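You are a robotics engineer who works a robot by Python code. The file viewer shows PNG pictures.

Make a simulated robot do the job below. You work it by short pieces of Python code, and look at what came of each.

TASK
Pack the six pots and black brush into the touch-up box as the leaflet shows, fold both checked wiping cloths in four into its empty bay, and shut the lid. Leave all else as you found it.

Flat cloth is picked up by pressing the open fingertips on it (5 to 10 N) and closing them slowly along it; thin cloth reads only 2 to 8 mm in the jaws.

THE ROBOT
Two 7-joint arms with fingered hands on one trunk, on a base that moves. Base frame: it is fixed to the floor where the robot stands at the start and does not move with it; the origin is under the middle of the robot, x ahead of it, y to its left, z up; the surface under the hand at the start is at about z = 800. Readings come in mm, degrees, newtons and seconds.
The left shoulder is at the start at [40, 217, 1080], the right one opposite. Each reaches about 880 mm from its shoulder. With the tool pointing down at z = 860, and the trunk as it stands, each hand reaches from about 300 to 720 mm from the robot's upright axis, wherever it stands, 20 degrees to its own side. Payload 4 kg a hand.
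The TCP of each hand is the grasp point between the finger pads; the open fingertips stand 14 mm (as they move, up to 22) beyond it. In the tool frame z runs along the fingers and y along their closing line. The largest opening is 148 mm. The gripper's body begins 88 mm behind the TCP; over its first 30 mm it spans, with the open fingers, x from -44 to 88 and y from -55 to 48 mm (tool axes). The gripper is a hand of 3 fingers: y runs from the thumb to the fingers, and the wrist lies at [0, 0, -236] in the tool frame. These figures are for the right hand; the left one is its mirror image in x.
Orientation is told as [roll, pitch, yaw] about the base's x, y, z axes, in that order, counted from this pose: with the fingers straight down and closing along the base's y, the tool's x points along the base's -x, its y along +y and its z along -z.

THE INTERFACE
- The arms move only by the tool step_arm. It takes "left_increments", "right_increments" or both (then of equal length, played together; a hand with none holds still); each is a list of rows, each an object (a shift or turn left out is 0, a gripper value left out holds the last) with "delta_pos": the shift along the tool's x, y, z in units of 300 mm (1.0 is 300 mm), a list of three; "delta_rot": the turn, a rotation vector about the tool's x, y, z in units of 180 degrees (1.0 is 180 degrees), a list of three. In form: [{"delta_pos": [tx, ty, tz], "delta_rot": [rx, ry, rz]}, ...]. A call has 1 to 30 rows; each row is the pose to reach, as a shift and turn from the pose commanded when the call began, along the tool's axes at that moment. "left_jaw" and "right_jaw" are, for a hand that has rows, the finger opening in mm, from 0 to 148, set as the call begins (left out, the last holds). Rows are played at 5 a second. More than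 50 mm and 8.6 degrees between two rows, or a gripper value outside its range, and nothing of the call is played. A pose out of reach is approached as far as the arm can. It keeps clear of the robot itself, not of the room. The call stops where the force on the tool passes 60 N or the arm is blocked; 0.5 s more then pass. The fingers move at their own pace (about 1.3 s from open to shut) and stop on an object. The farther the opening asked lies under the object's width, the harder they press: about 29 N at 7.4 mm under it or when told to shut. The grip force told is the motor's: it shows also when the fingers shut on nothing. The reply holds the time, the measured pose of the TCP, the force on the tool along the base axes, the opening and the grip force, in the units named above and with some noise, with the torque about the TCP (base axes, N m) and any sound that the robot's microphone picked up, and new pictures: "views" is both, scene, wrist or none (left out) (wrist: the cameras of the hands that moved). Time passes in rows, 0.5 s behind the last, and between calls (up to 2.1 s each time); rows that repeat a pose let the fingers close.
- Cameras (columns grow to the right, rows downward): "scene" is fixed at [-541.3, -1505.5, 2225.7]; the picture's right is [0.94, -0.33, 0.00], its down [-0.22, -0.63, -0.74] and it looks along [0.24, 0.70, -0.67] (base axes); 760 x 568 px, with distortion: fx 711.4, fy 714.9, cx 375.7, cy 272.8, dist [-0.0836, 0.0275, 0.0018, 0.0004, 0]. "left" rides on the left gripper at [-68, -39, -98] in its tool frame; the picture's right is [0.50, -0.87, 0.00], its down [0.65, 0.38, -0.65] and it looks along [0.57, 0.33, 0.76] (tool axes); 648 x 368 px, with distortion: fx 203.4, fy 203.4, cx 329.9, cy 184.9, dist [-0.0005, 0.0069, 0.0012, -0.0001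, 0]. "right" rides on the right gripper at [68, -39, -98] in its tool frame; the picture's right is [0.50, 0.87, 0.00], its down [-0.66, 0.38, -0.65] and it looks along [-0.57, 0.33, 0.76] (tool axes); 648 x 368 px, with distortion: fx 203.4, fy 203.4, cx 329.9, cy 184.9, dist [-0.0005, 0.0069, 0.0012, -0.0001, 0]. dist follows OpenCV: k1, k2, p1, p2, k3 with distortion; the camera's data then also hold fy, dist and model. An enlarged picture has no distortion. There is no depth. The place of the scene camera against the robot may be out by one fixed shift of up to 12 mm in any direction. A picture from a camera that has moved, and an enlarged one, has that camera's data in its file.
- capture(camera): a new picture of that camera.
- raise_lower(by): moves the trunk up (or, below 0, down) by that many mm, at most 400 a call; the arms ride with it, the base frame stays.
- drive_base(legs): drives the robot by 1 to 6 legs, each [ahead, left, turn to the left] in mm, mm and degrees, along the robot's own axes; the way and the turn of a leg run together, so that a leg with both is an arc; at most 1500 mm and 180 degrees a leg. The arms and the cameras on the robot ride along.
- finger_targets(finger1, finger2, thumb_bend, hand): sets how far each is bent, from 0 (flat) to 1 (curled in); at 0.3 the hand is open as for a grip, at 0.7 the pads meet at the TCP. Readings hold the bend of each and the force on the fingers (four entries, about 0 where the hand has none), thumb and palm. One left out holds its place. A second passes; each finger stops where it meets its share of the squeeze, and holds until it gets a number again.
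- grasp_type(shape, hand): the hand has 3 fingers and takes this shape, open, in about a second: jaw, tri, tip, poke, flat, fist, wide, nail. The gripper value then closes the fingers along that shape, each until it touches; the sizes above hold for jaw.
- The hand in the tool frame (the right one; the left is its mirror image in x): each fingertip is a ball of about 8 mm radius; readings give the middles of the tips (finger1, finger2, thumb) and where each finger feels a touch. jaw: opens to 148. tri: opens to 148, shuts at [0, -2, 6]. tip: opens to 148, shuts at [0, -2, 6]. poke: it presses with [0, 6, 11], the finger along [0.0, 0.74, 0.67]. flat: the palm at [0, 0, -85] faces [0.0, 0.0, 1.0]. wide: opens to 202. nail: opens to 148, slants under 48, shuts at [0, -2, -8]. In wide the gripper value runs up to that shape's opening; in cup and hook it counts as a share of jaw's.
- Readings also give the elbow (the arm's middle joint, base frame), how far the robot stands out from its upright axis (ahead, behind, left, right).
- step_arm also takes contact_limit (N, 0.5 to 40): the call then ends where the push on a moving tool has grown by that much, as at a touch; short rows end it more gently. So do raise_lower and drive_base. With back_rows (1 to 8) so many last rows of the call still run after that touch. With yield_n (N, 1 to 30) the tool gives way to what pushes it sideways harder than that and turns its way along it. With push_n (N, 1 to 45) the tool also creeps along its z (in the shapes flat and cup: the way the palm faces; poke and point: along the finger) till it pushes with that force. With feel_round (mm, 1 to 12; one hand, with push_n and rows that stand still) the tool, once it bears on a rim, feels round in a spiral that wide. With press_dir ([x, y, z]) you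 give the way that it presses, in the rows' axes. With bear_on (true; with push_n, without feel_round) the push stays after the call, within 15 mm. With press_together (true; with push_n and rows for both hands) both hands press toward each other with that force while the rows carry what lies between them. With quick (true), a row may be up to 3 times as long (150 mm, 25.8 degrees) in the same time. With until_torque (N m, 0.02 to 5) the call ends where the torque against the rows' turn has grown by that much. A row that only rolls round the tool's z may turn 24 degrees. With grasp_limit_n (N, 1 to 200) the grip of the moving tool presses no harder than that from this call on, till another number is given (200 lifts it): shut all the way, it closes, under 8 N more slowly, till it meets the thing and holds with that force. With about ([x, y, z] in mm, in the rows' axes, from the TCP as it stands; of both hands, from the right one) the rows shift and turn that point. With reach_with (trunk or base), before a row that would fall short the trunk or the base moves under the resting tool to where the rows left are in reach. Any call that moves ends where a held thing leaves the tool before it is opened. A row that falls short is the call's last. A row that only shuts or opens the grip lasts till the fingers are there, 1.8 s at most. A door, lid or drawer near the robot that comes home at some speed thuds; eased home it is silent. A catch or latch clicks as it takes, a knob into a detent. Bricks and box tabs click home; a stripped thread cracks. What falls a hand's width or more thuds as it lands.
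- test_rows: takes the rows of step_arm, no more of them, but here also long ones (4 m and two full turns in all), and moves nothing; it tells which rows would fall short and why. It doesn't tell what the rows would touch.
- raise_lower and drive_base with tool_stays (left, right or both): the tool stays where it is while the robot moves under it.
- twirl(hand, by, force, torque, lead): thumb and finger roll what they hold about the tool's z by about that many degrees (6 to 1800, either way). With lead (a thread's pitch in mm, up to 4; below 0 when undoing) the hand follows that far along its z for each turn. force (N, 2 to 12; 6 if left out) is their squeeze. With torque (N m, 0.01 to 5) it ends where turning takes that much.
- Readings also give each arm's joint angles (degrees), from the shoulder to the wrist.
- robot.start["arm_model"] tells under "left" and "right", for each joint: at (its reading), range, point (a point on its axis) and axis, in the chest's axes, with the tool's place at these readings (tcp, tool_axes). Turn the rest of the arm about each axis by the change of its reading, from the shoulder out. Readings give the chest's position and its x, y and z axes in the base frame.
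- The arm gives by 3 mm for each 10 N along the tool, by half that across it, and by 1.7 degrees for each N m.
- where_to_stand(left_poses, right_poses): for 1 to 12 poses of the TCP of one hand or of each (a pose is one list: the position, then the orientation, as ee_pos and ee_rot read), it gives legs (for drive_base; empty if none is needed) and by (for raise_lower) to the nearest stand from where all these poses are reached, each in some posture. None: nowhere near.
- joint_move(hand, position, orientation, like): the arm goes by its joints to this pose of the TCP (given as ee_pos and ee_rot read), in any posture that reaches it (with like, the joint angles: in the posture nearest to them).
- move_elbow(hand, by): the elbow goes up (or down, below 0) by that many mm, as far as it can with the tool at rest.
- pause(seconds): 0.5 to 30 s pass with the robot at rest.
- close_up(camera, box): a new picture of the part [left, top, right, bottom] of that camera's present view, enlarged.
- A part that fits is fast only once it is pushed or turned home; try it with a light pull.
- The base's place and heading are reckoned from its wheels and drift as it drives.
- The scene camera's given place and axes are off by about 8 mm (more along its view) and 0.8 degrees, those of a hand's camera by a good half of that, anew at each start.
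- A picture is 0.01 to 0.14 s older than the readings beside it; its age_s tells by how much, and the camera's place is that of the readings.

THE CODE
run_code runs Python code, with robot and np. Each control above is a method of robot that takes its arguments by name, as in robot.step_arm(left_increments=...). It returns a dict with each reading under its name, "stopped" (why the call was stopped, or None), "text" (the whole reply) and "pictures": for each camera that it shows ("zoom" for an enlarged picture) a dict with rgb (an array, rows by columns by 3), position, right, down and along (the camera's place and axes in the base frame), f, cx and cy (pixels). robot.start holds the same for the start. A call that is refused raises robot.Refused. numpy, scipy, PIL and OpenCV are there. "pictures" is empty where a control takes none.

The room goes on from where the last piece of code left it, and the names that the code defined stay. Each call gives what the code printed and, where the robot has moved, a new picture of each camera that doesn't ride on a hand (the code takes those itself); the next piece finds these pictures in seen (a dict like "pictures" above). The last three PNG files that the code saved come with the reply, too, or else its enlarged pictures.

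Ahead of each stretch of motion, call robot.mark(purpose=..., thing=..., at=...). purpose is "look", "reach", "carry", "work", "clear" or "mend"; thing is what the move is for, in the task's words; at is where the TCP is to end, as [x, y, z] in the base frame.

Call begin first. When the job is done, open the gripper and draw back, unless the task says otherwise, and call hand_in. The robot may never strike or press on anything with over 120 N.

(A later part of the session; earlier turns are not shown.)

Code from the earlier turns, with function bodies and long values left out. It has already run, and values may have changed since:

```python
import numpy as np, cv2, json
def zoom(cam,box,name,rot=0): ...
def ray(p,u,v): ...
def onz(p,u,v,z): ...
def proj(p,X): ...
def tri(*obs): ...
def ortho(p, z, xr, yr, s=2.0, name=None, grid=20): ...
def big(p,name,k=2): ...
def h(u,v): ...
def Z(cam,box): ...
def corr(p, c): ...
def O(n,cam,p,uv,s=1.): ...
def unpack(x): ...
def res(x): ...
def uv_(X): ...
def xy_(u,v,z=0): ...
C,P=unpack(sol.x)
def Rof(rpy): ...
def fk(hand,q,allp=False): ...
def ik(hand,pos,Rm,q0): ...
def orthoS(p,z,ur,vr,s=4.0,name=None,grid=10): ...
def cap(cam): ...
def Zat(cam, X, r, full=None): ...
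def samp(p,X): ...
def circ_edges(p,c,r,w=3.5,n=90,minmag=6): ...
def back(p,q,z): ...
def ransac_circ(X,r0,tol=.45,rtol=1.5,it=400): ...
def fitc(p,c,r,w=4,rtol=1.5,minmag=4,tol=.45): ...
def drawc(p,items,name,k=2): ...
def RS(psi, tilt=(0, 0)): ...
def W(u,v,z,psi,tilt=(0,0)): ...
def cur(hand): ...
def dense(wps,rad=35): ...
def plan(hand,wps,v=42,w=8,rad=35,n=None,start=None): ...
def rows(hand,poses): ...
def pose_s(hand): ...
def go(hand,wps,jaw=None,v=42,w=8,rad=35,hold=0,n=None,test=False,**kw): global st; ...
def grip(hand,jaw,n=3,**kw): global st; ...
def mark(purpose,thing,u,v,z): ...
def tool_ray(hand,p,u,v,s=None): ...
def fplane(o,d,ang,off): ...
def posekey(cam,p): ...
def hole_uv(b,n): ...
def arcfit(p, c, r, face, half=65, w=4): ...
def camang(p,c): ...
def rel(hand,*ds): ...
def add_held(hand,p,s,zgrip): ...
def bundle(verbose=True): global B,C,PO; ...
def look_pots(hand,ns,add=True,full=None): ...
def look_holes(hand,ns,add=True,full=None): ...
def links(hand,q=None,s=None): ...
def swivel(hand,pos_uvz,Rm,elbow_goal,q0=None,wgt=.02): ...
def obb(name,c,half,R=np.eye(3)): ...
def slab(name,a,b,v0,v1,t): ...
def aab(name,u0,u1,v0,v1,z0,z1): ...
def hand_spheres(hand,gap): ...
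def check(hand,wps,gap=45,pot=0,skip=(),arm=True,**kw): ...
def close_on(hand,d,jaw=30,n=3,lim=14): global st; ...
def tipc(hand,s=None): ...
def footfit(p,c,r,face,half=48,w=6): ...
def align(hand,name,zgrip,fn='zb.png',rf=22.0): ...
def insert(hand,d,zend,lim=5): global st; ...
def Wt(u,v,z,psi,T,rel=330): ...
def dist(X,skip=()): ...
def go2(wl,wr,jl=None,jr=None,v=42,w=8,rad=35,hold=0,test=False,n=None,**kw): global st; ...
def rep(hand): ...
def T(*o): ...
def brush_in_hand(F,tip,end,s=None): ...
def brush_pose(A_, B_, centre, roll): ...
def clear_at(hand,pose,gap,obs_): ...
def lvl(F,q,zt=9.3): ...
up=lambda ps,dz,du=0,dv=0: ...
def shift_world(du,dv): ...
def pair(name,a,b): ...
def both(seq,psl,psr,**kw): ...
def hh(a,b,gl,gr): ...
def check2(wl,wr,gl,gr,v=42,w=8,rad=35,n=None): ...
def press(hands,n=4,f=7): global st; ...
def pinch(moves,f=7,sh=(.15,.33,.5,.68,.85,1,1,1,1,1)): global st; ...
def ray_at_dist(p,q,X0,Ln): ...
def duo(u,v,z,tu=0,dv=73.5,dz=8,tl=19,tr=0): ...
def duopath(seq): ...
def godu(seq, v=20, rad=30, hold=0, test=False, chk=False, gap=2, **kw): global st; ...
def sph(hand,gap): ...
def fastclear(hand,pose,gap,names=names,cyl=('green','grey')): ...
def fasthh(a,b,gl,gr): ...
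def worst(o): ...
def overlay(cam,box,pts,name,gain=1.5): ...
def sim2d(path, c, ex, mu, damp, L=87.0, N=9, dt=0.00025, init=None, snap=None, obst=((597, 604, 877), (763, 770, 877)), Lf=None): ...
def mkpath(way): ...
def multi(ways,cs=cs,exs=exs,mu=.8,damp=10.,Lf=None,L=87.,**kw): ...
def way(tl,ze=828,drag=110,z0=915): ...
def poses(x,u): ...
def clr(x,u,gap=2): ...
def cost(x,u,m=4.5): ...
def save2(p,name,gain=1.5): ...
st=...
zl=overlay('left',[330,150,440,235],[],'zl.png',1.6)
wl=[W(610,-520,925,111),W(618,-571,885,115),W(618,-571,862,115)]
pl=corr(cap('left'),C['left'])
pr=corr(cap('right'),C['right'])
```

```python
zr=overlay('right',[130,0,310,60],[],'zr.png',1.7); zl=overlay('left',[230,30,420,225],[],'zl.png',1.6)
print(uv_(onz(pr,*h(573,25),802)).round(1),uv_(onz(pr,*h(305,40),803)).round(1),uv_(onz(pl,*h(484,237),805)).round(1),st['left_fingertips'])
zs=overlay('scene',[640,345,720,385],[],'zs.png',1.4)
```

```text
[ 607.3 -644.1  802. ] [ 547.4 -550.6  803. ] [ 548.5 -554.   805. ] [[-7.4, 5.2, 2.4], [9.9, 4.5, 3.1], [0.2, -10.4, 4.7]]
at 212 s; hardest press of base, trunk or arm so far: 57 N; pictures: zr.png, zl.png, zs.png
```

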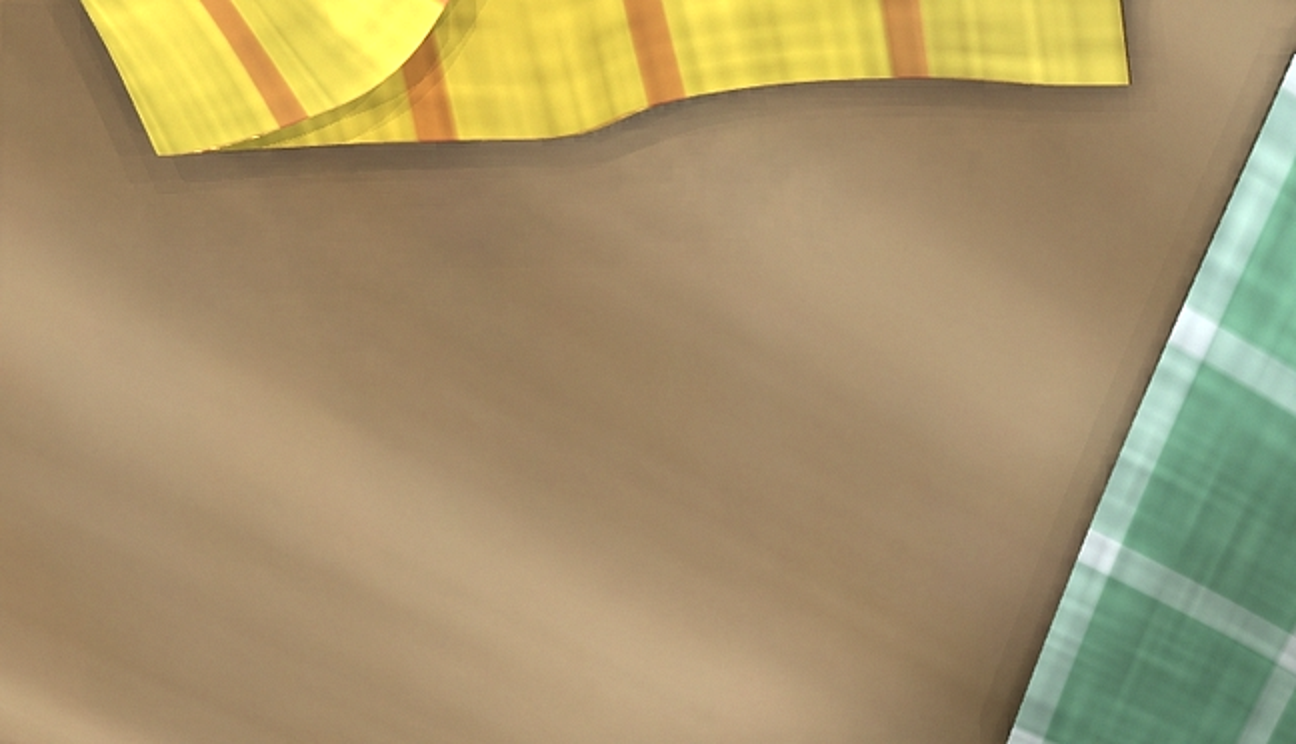

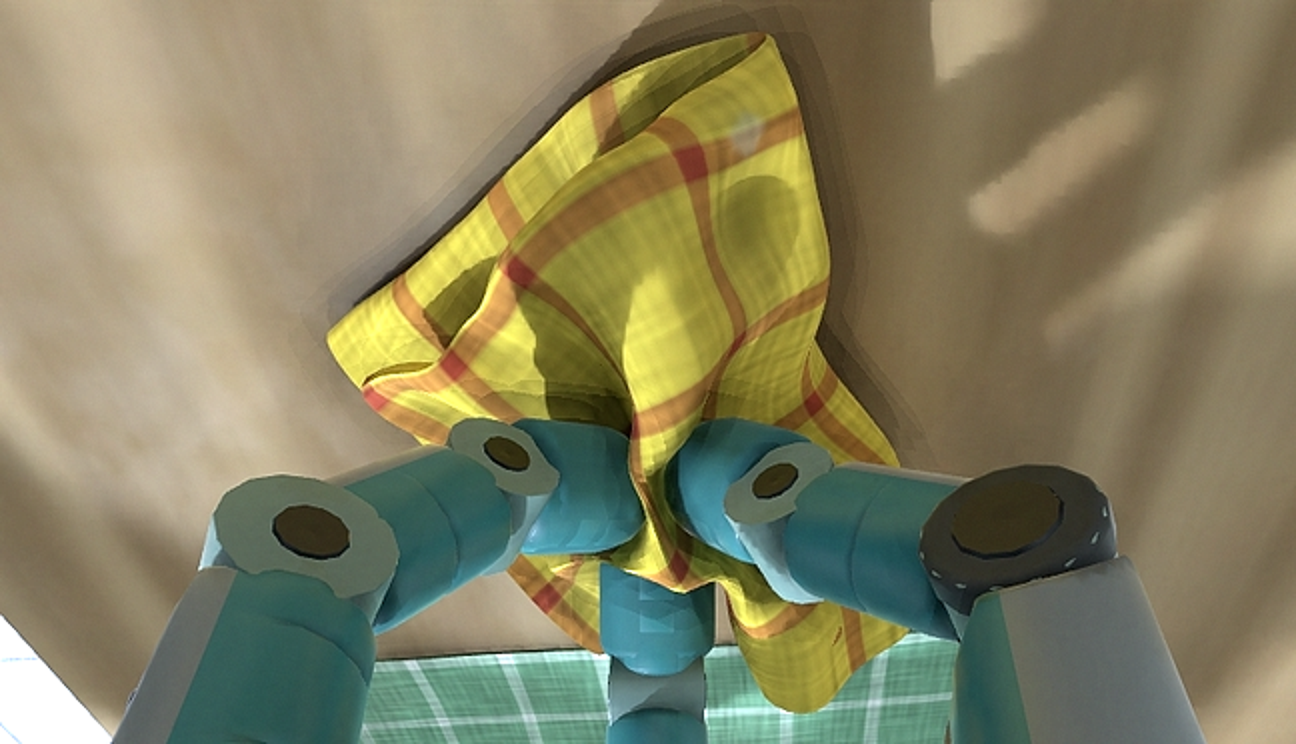

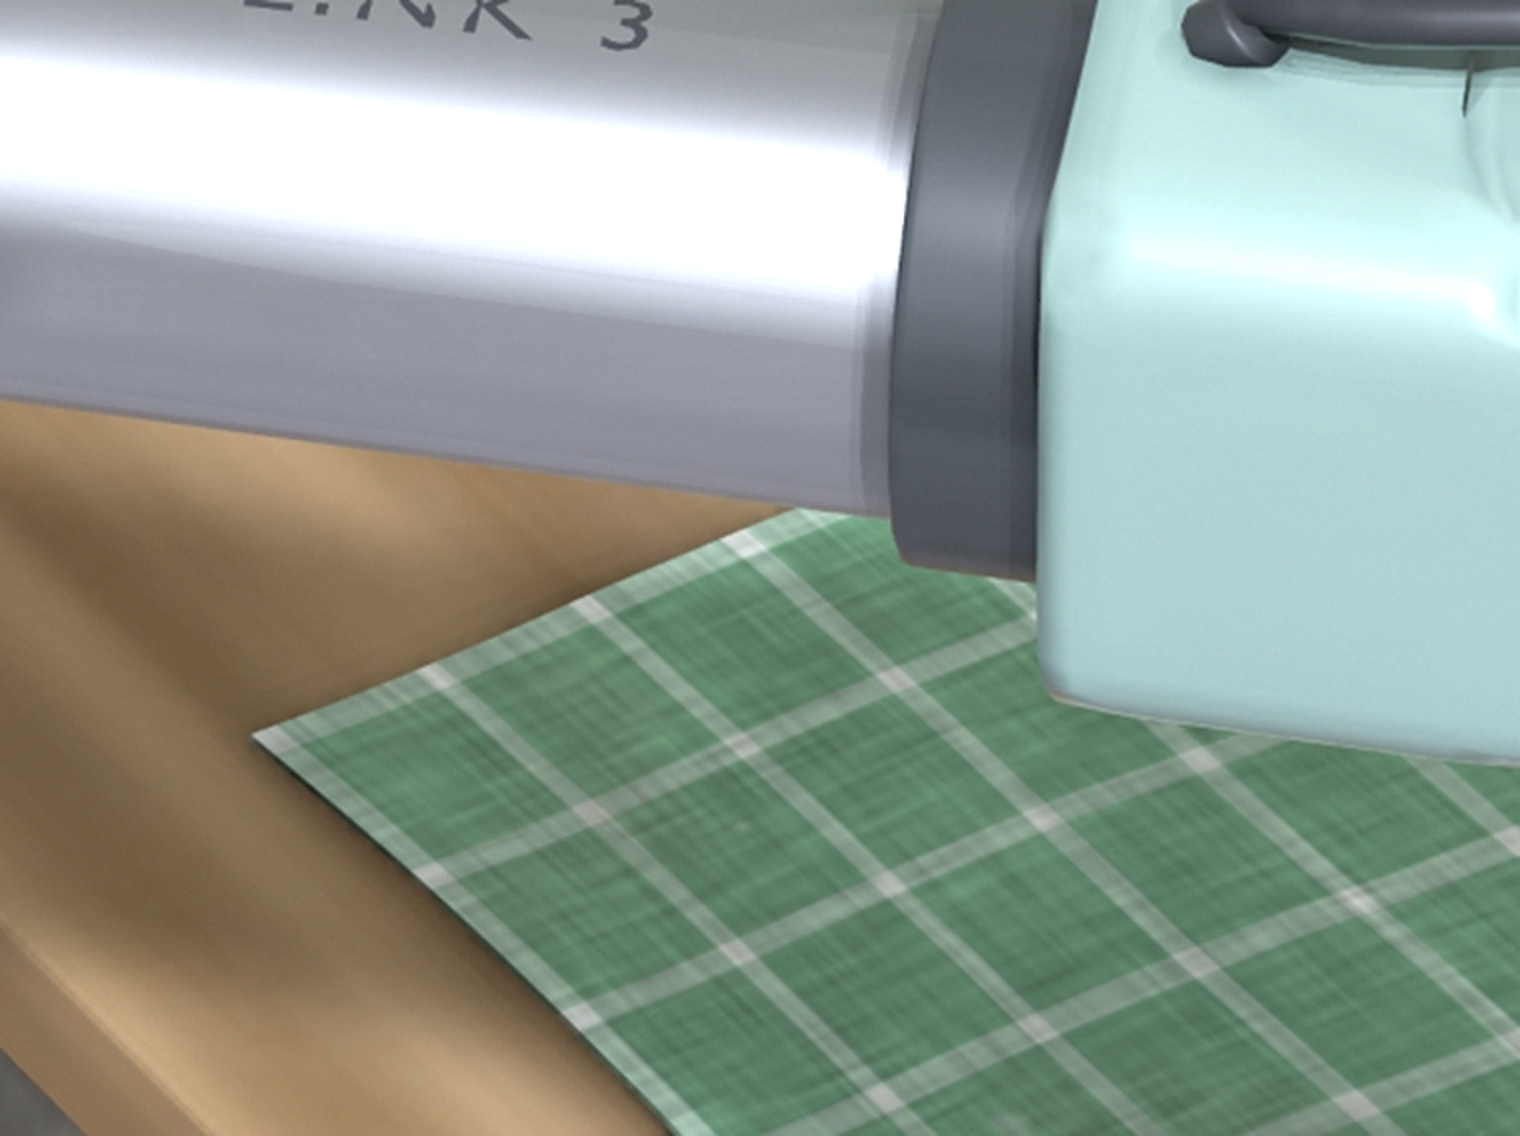

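```python
mark('mend','folded yellow cloth: set it back, the bottom layer was missed',622,-572,818)
go('left',[W(622,-572,835,115),W(622,-572,818,115)],v=20)
st=robot.step_arm(left_increments=[{'delta_pos':[0,0,0]}]*3,left_jaw=48.0,grasp_limit_n=15); rep('left')
mark('reach','folded yellow cloth: its folded edge',668,-548,820)
go('left',[W(624,-571,850,115),W(655,-555,866,115)],v=20,rad=15)
pl=corr(cap('left'),C['left']); big(pl,'l.png'); orthoS(pl,806,(530,720),(-660,-470),s=4.5,name='oL.png'); zr=overlay('right',[130,0,310,60],[],'zr.png',1.7)
```

```text
left t 213.0 uvz,psi,tilt [ 624.  -571.5  820.3] 115.3 [-0.4  0.1] F [ 1.  -0.5  2.7] gap 12.9 grip 7.7 ff [0.0, 0.0, 0.0, 0.0, 0.0, 0.1] q [  89.  -18.  -94.   51. -121.  104.   62.] elbow [ 506. -321. 1066.] stopped None
left t 214.8 uvz,psi,tilt [ 623.4 -572.3  818.4] 115.3 [-0.2  0. ] F [-0.3 -0.3 -1. ] gap 39.9 grip 2.9 ff [0.1, 0.1, 0.0, 0.1, 0.0, 0.0] q [  88.  -18.  -94.   51. -121.  104.   62.] elbow [ 506. -321. 1066.] stopped None
left t 215.9 uvz,psi,tilt [ 621.4 -571.3  827.6] 115.3 [-0.2  0. ] F [-0.1  0.7 -0.7] gap 47.2 grip 0.0 ff [0.0, 0.1, 0.0, 0.1, 0.1, 0.1] q [  90.  -17.  -94.   52. -120.  105.   62.] elbow [ 507. -318. 1071.] stopped stopped in row 3 (left hand): the held thing left the tool; the commanded pose is now the measured one
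at 216 s; hardest press of base, trunk or arm so far: 57 N; pictures: scene, l.png, oL.png, zr.png
```

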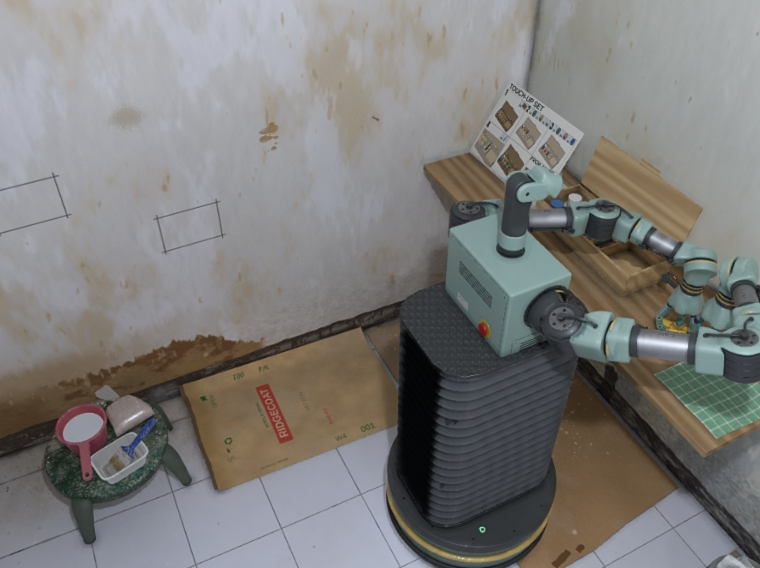

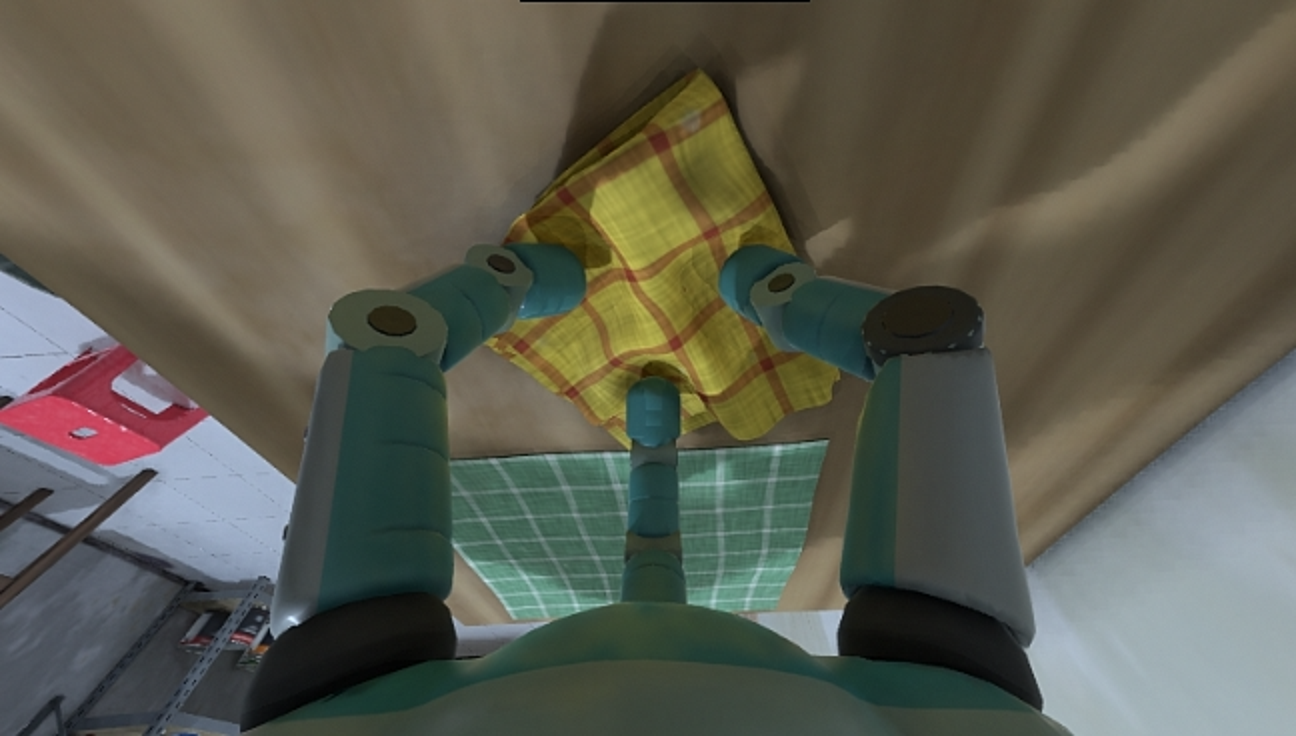

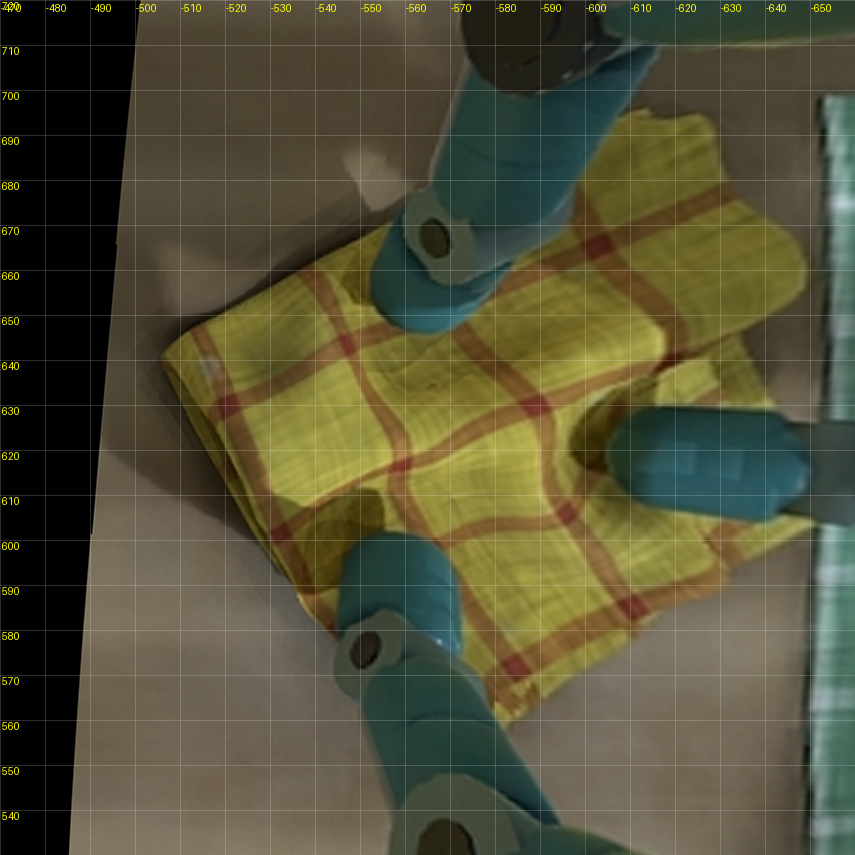

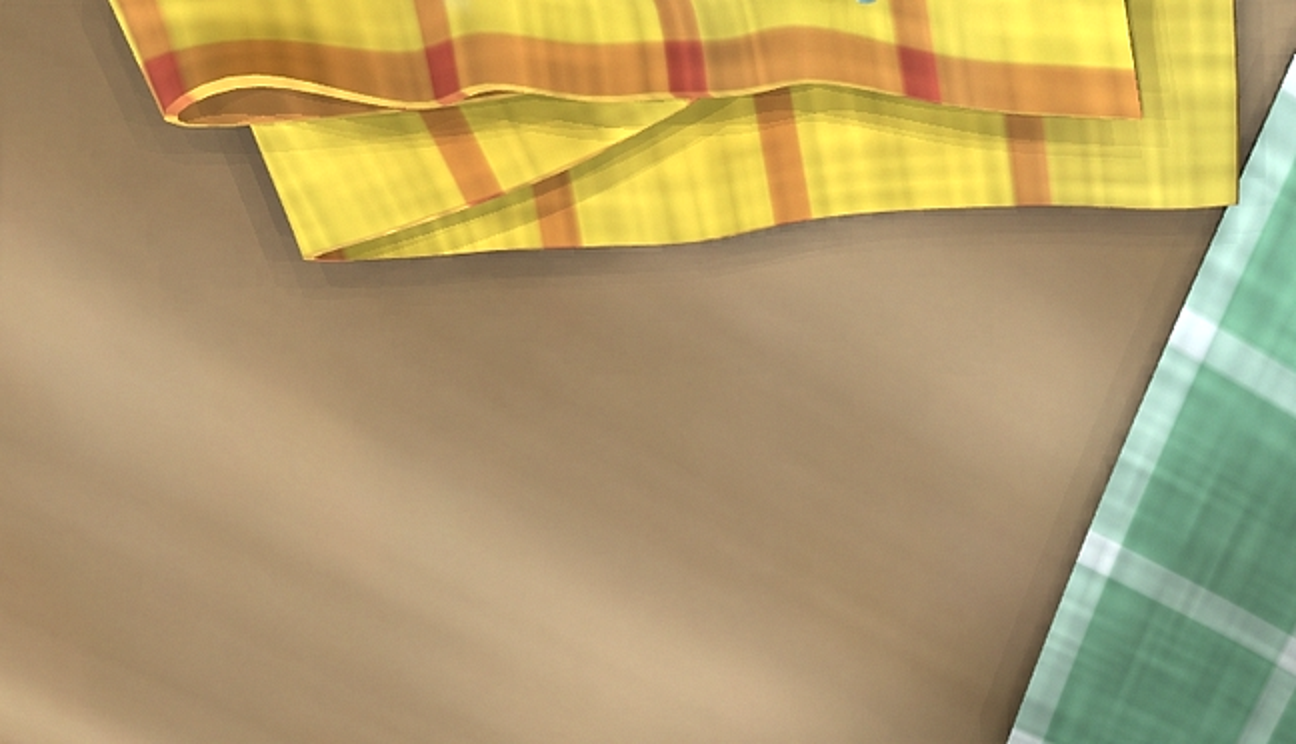

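```python
CAM={'right':(np.array([68,-39,-98.]),np.array([[.5,.87,0],[-.66,.38,-.65],[-.57,.33,.76]])),'left':(np.array([-68,-39,-98.]),np.array([[.5,-.87,0],[.65,.38,-.65],[.57,.33,.76]]))}
def view(hand,pose,pts,gap):
    c,A=CAM[hand]; out=[]; X,r=sph(hand,gap); X=X[:-4]; r=r[:-4]
    for P in pts:
        t=pose[1].T@(xy_(*P)-pose[0]); d=t-c; q=A@d; dn=d/np.linalg.norm(d)
        m=(np.linalg.norm(np.cross(X-c,dn),axis=1)-r-1).min()
        out.append((int(2*(330+203*q[0]/q[2])),int(2*(185+203*q[1]/q[2])),'hid' if m<0 else 'ok'))
    return out
P_=[(603,-650,803),(645,-630,810),(690,-607,805),(620,-570,815)]
for w in [(660,-790,880,150),(620,-770,880,150),(600,-760,870,140),(580,-740,870,130),(560,-720,870,120),(540,-700,870,100),(699,-770,880,210),(640,-760,870,170)]:
    print(w,view('right',W(*w),P_,50),round(fasthh(W(670,-548,818,115),W(*w),50,50)))
```

```text
(660, -790, 880, 150) [(403, 350, 'hid'), (315, 288, 'ok'), (202, 182, 'ok'), (215, 338, 'ok')] 126
(620, -770, 880, 150) [(410, 284, 'ok'), (309, 199, 'ok'), (174, 55, 'ok'), (195, 263, 'ok')] 107
(600, -760, 870, 140) [(423, 293, 'ok'), (307, 216, 'ok'), (155, 88, 'ok'), (220, 302, 'ok')] 101
(580, -740, 870, 130) [(454, 280, 'ok'), (332, 212, 'ok'), (176, 103, 'ok'), (270, 316, 'ok')] 94
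(560, -720, 870, 120) [(469, 256, 'ok'), (338, 198, 'ok'), (180, 109, 'ok'), (303, 321, 'ok')] 90
(540, -700, 870, 100) [(473, 256, 'ok'), (345, 236, 'ok'), (211, 203, 'ok'), (364, 364, 'hid')] 87
(699, -770, 880, 210) [(264, 104, 'ok'), (253, -49, 'ok'), (267, -314, 'ok'), (-127, -317, 'ok')] 98
(640, -760, 870, 170) [(389, 254, 'ok'), (307, 135, 'ok'), (189, -79, 'ok'), (109, 149, 'ok')] 88
at 216 s; hardest press of base, trunk or arm so far: 57 N; pictures: none, as the robot has not moved
```

```python
mark('reach','folded yellow cloth: its folded edge',668,-548,820)
go2([W(624,-571,858,115),W(660,-552,868,115)],[W(602,-762,872,137)],jr=50,v=20,rad=15)
pl=corr(cap('left'),C['left']); pr=corr(cap('right'),C['right']); orthoS(pl,806,(530,720),(-670,-470),s=4.5,name='oL.png'); zr=overlay('right',[50,20,270,200],[],'zr.png',1.6); big(pl,'l.png')
```

```text
left t 218.0 uvz,psi,tilt [ 661.2 -553.1  867.7] 115.3 [-0.4  0.1] F [0.7 0.  0.2] gap 47.4 grip 0.0 ff [0.0, 0.0, 0.0, 0.0, 0.0, 0.0] q [  94.  -19.  -95.   40. -117.  108.   49.] elbow [ 503. -330. 1099.] stopped None
right t 218.0 uvz,psi,tilt [ 601.6 -761.7  871.3] 137.2 [-0.1 -0.1] F [ 0.5 -0.1 -0.1] gap 48.5 grip 0.0 ff [0.1, 0.0, 0.0, 0.1, 0.0, 0.0] q [ 108.   57. -112.   98. -111.   99.  -39.] elbow [ 376. -908. 1135.] stopped None
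at 218 s; hardest press of base, trunk or arm so far: 57 N; pictures: scene, oL.png, zr.png, l.png
```

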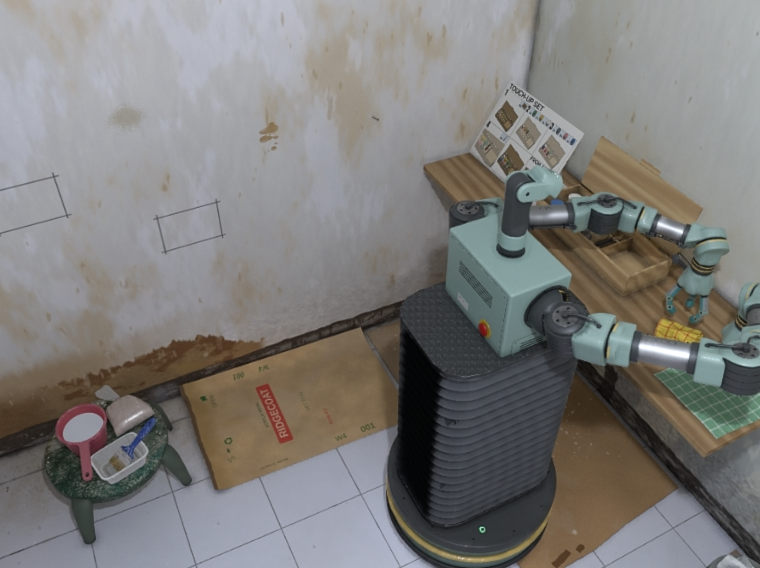

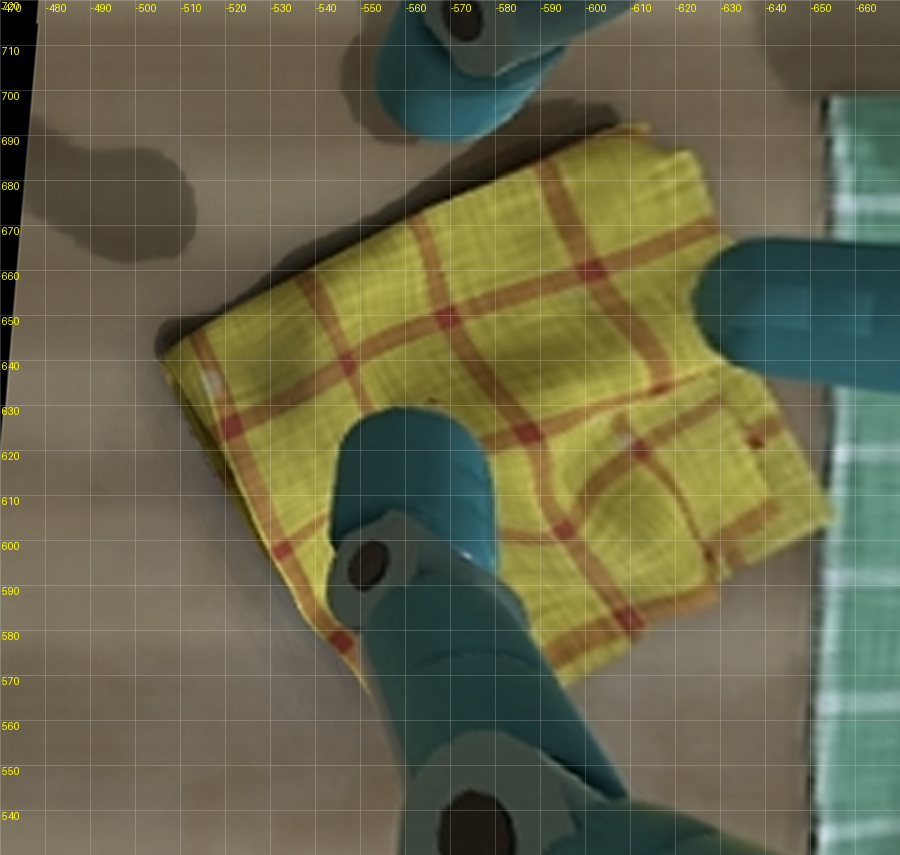

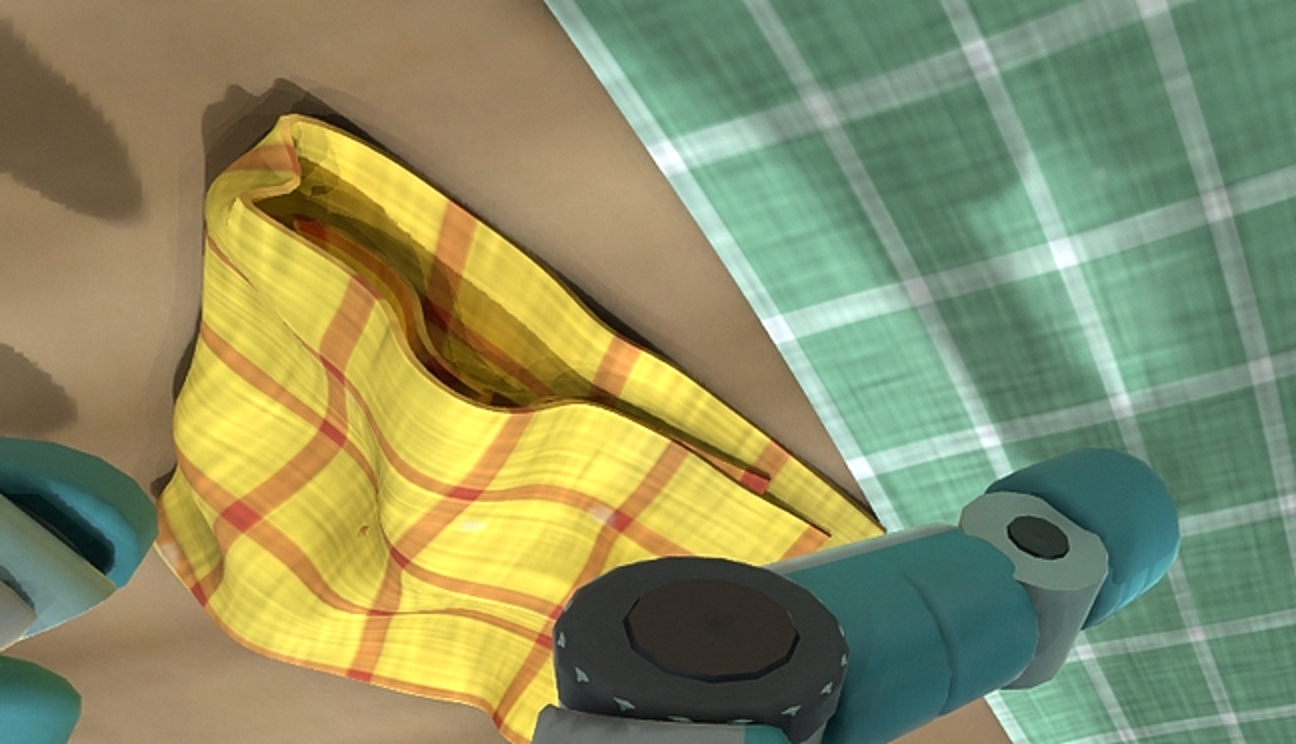

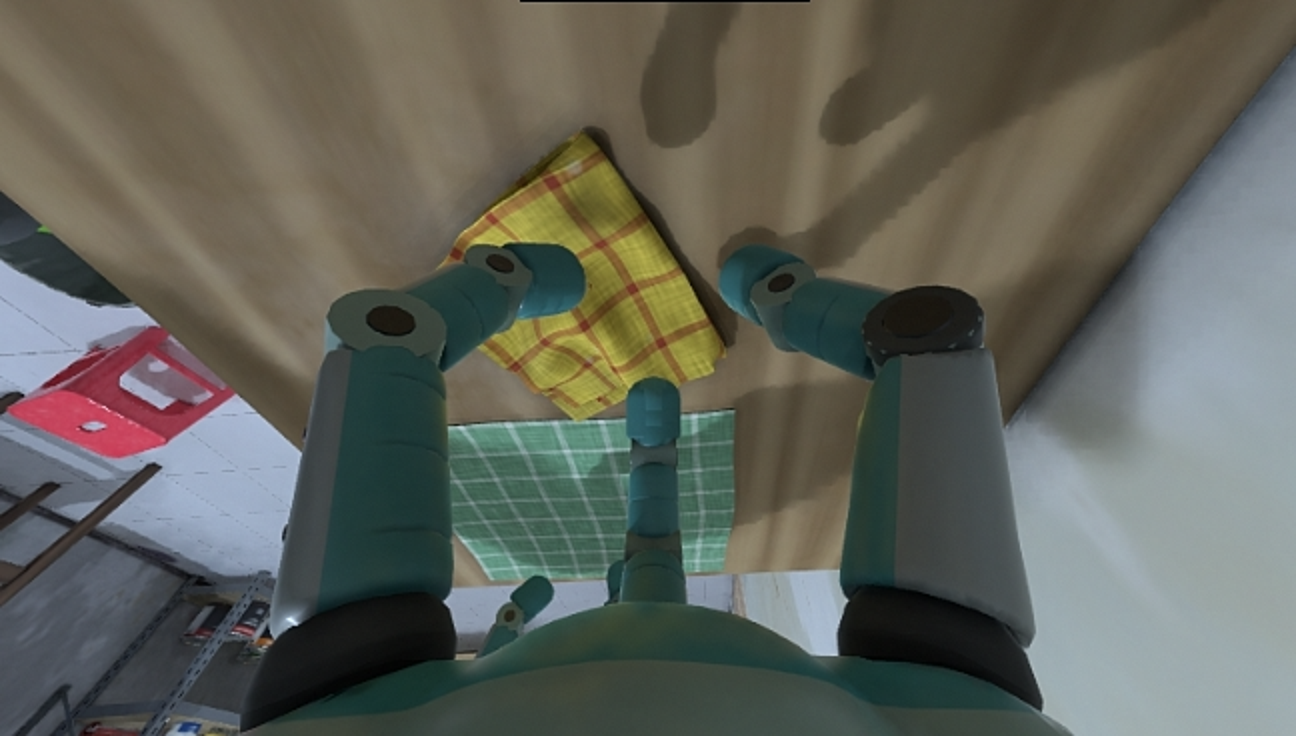

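```python
print(T((zr,(290,115)),(pl,(727,355))))
n_=np.array([np.cos(np.radians(26)),np.sin(np.radians(26))]); c=np.array([666,-559.])-2*n_
go('left',[W(*c,848,116),W(*c,821,116)],jaw=44,v=20)
press(['left'],n=3,f=6)
pinch({'left':(*(-11*n_),0)},f=6,sh=(.2,.45,.7,.9,1,1,1,1))
pl=corr(cap('left'),C['left']); big(pl,'l.png'); zr=overlay('right',[50,20,270,200],[],'zr.png',1.6)
```

```text
(array([ 694. , -613.2,  805.4]), [0.5, 0.5])
left t 220.2 uvz,psi,tilt [ 664.1 -560.1  821.7] 115.7 [0.1 0.2] F [-0.2 -0.4  0.2] gap 41.9 grip 0.0 ff [0.0, 0.0, 0.0, 0.1, 0.0, 0.0] q [  89.  -22.  -96.   34. -118.  104.   49.] elbow [ 497. -340. 1065.] stopped None
left t 221.1 uvz,psi,tilt [ 664.2 -560.9  817.8] 115.7 [0.1 0.2] F [-0.3 -1.3  4.9] gap 42.1 grip 0.1 ff [0.1, 0.0, 0.0, 0.1, 0.1, 0.1] q [  88.  -22.  -96.   34. -118.  104.   49.] elbow [ 492. -343. 1064.] stopped None
left t 223.3 uvz,psi,tilt [ 652.3 -566.   818.5] 115.7 [0.1 0.2] F [-0.  -0.2  7.6] gap 0.5 grip 7.6 ff [0.1, 0.0, 0.0, 0.0, 0.1, 0.0] q [  89.  -21.  -96.   38. -118.  104.   52.] elbow [ 495. -342. 1064.] stopped None
   tips [[-9.3, 6.4, 5.7], [11.9, 6.7, 5.7], [-0.3, -6.9, 7.4]]
at 223 s; hardest press of base, trunk or arm so far: 57 N; pictures: scene, l.png, zr.png
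```

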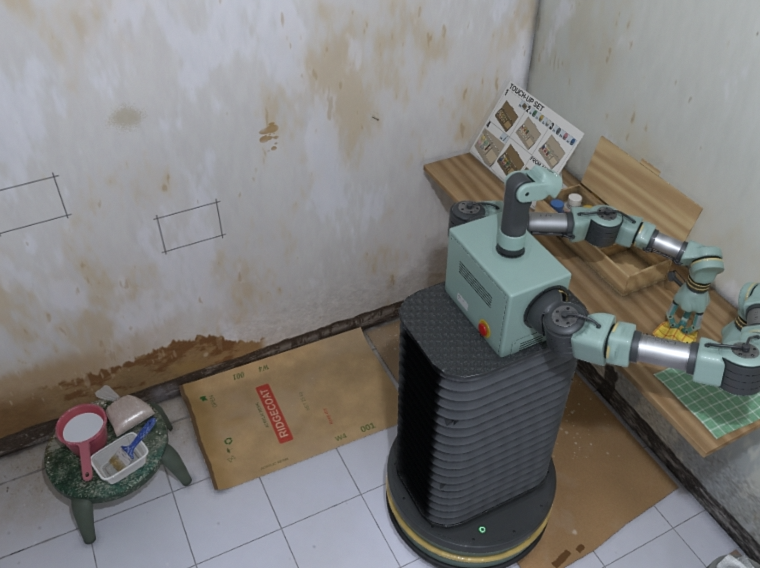

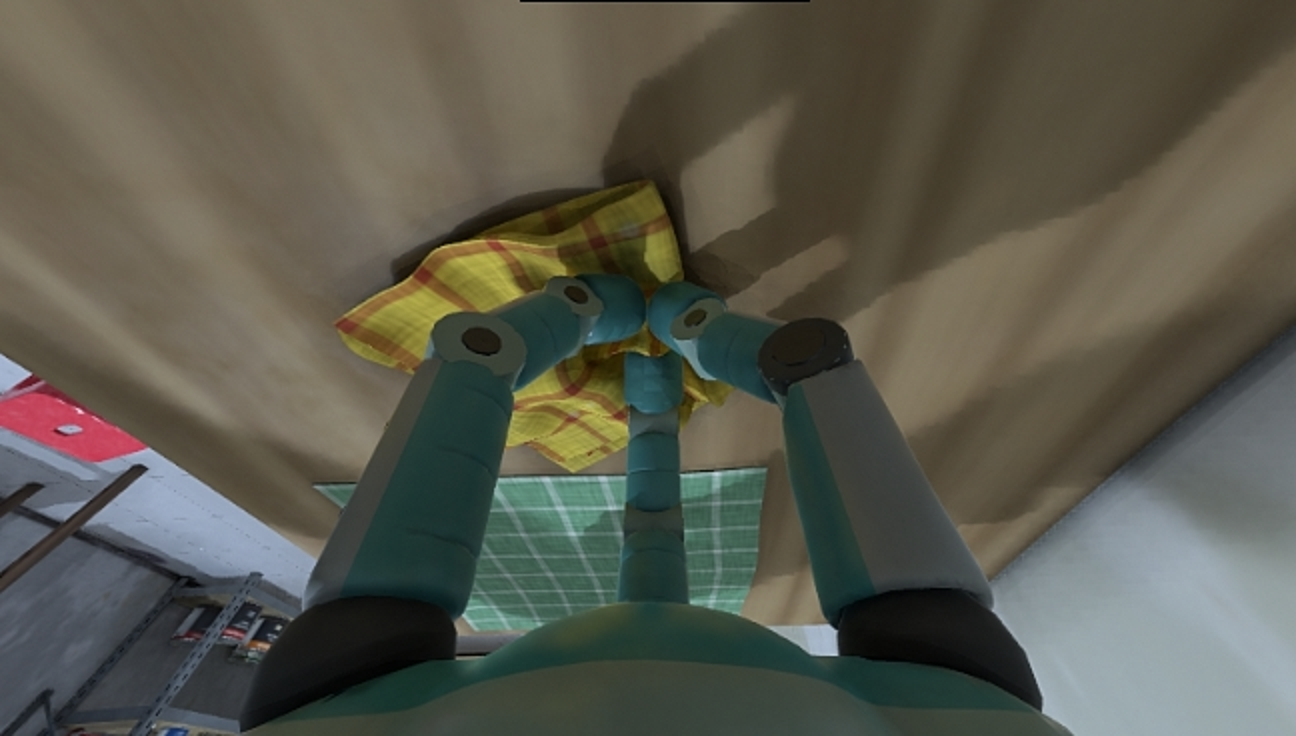

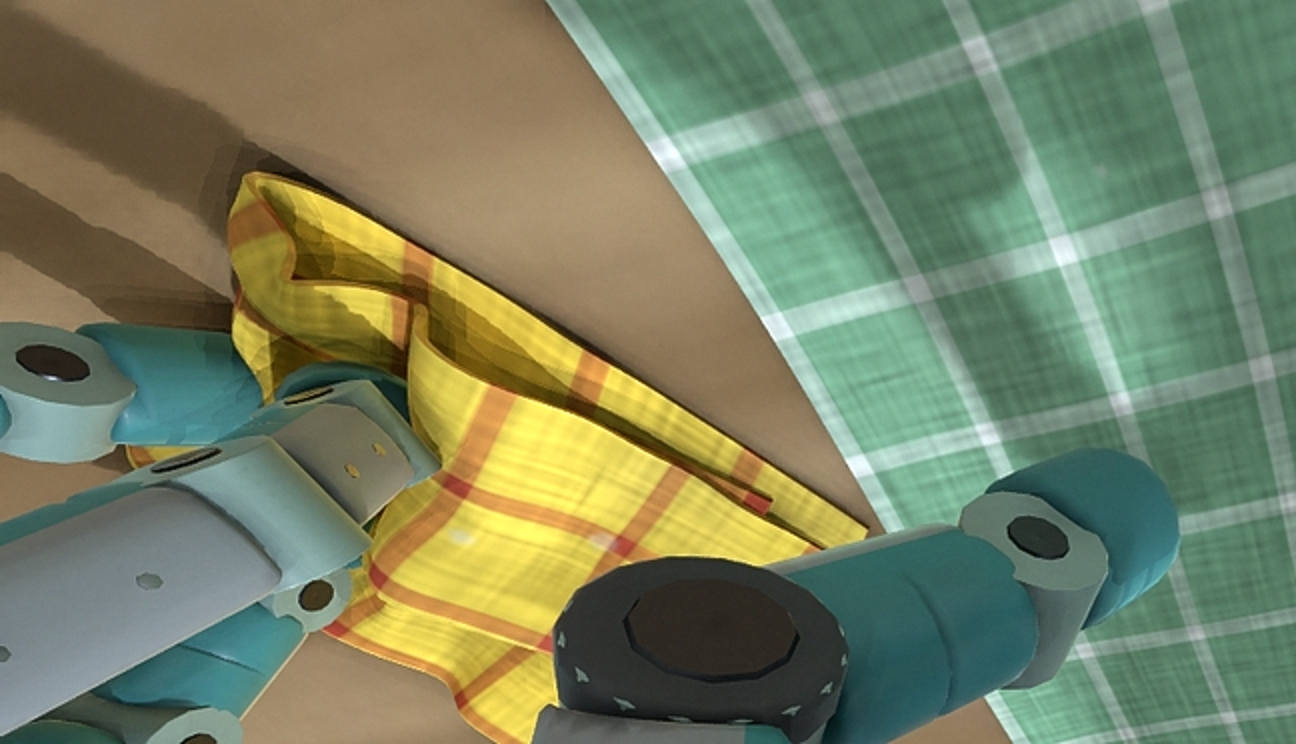

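```python
mark('carry','folded yellow cloth into the bay',683,-262,835)
go('left',[W(645,-568,870,117),W(640,-555,930,128),W(648,-525,955,140)],v=26,rad=30)
pl=corr(cap('left'),C['left']); pr=corr(cap('right'),C['right']); big(pl,'l.png'); big(pr,'r.png'); zs=overlay('scene',[630,255,730,330],[],'zs.png',1.4)
```

```text
left t 226.3 uvz,psi,tilt [ 650.3 -525.   951.3] 139.9 [ 0.  -0.4] F [ 0.7 -0.4 -0.6] gap 0.0 grip 7.4 ff [0.1, 0.0, 0.1, 0.1, 0.1, 0.1] q [ 103.  -13.  -93.   49. -115.  116.   73.] elbow [ 507. -293. 1155.] stopped None
at 227 s; hardest press of base, trunk or arm so far: 57 N; pictures: scene, l.png, r.png, zs.png
```

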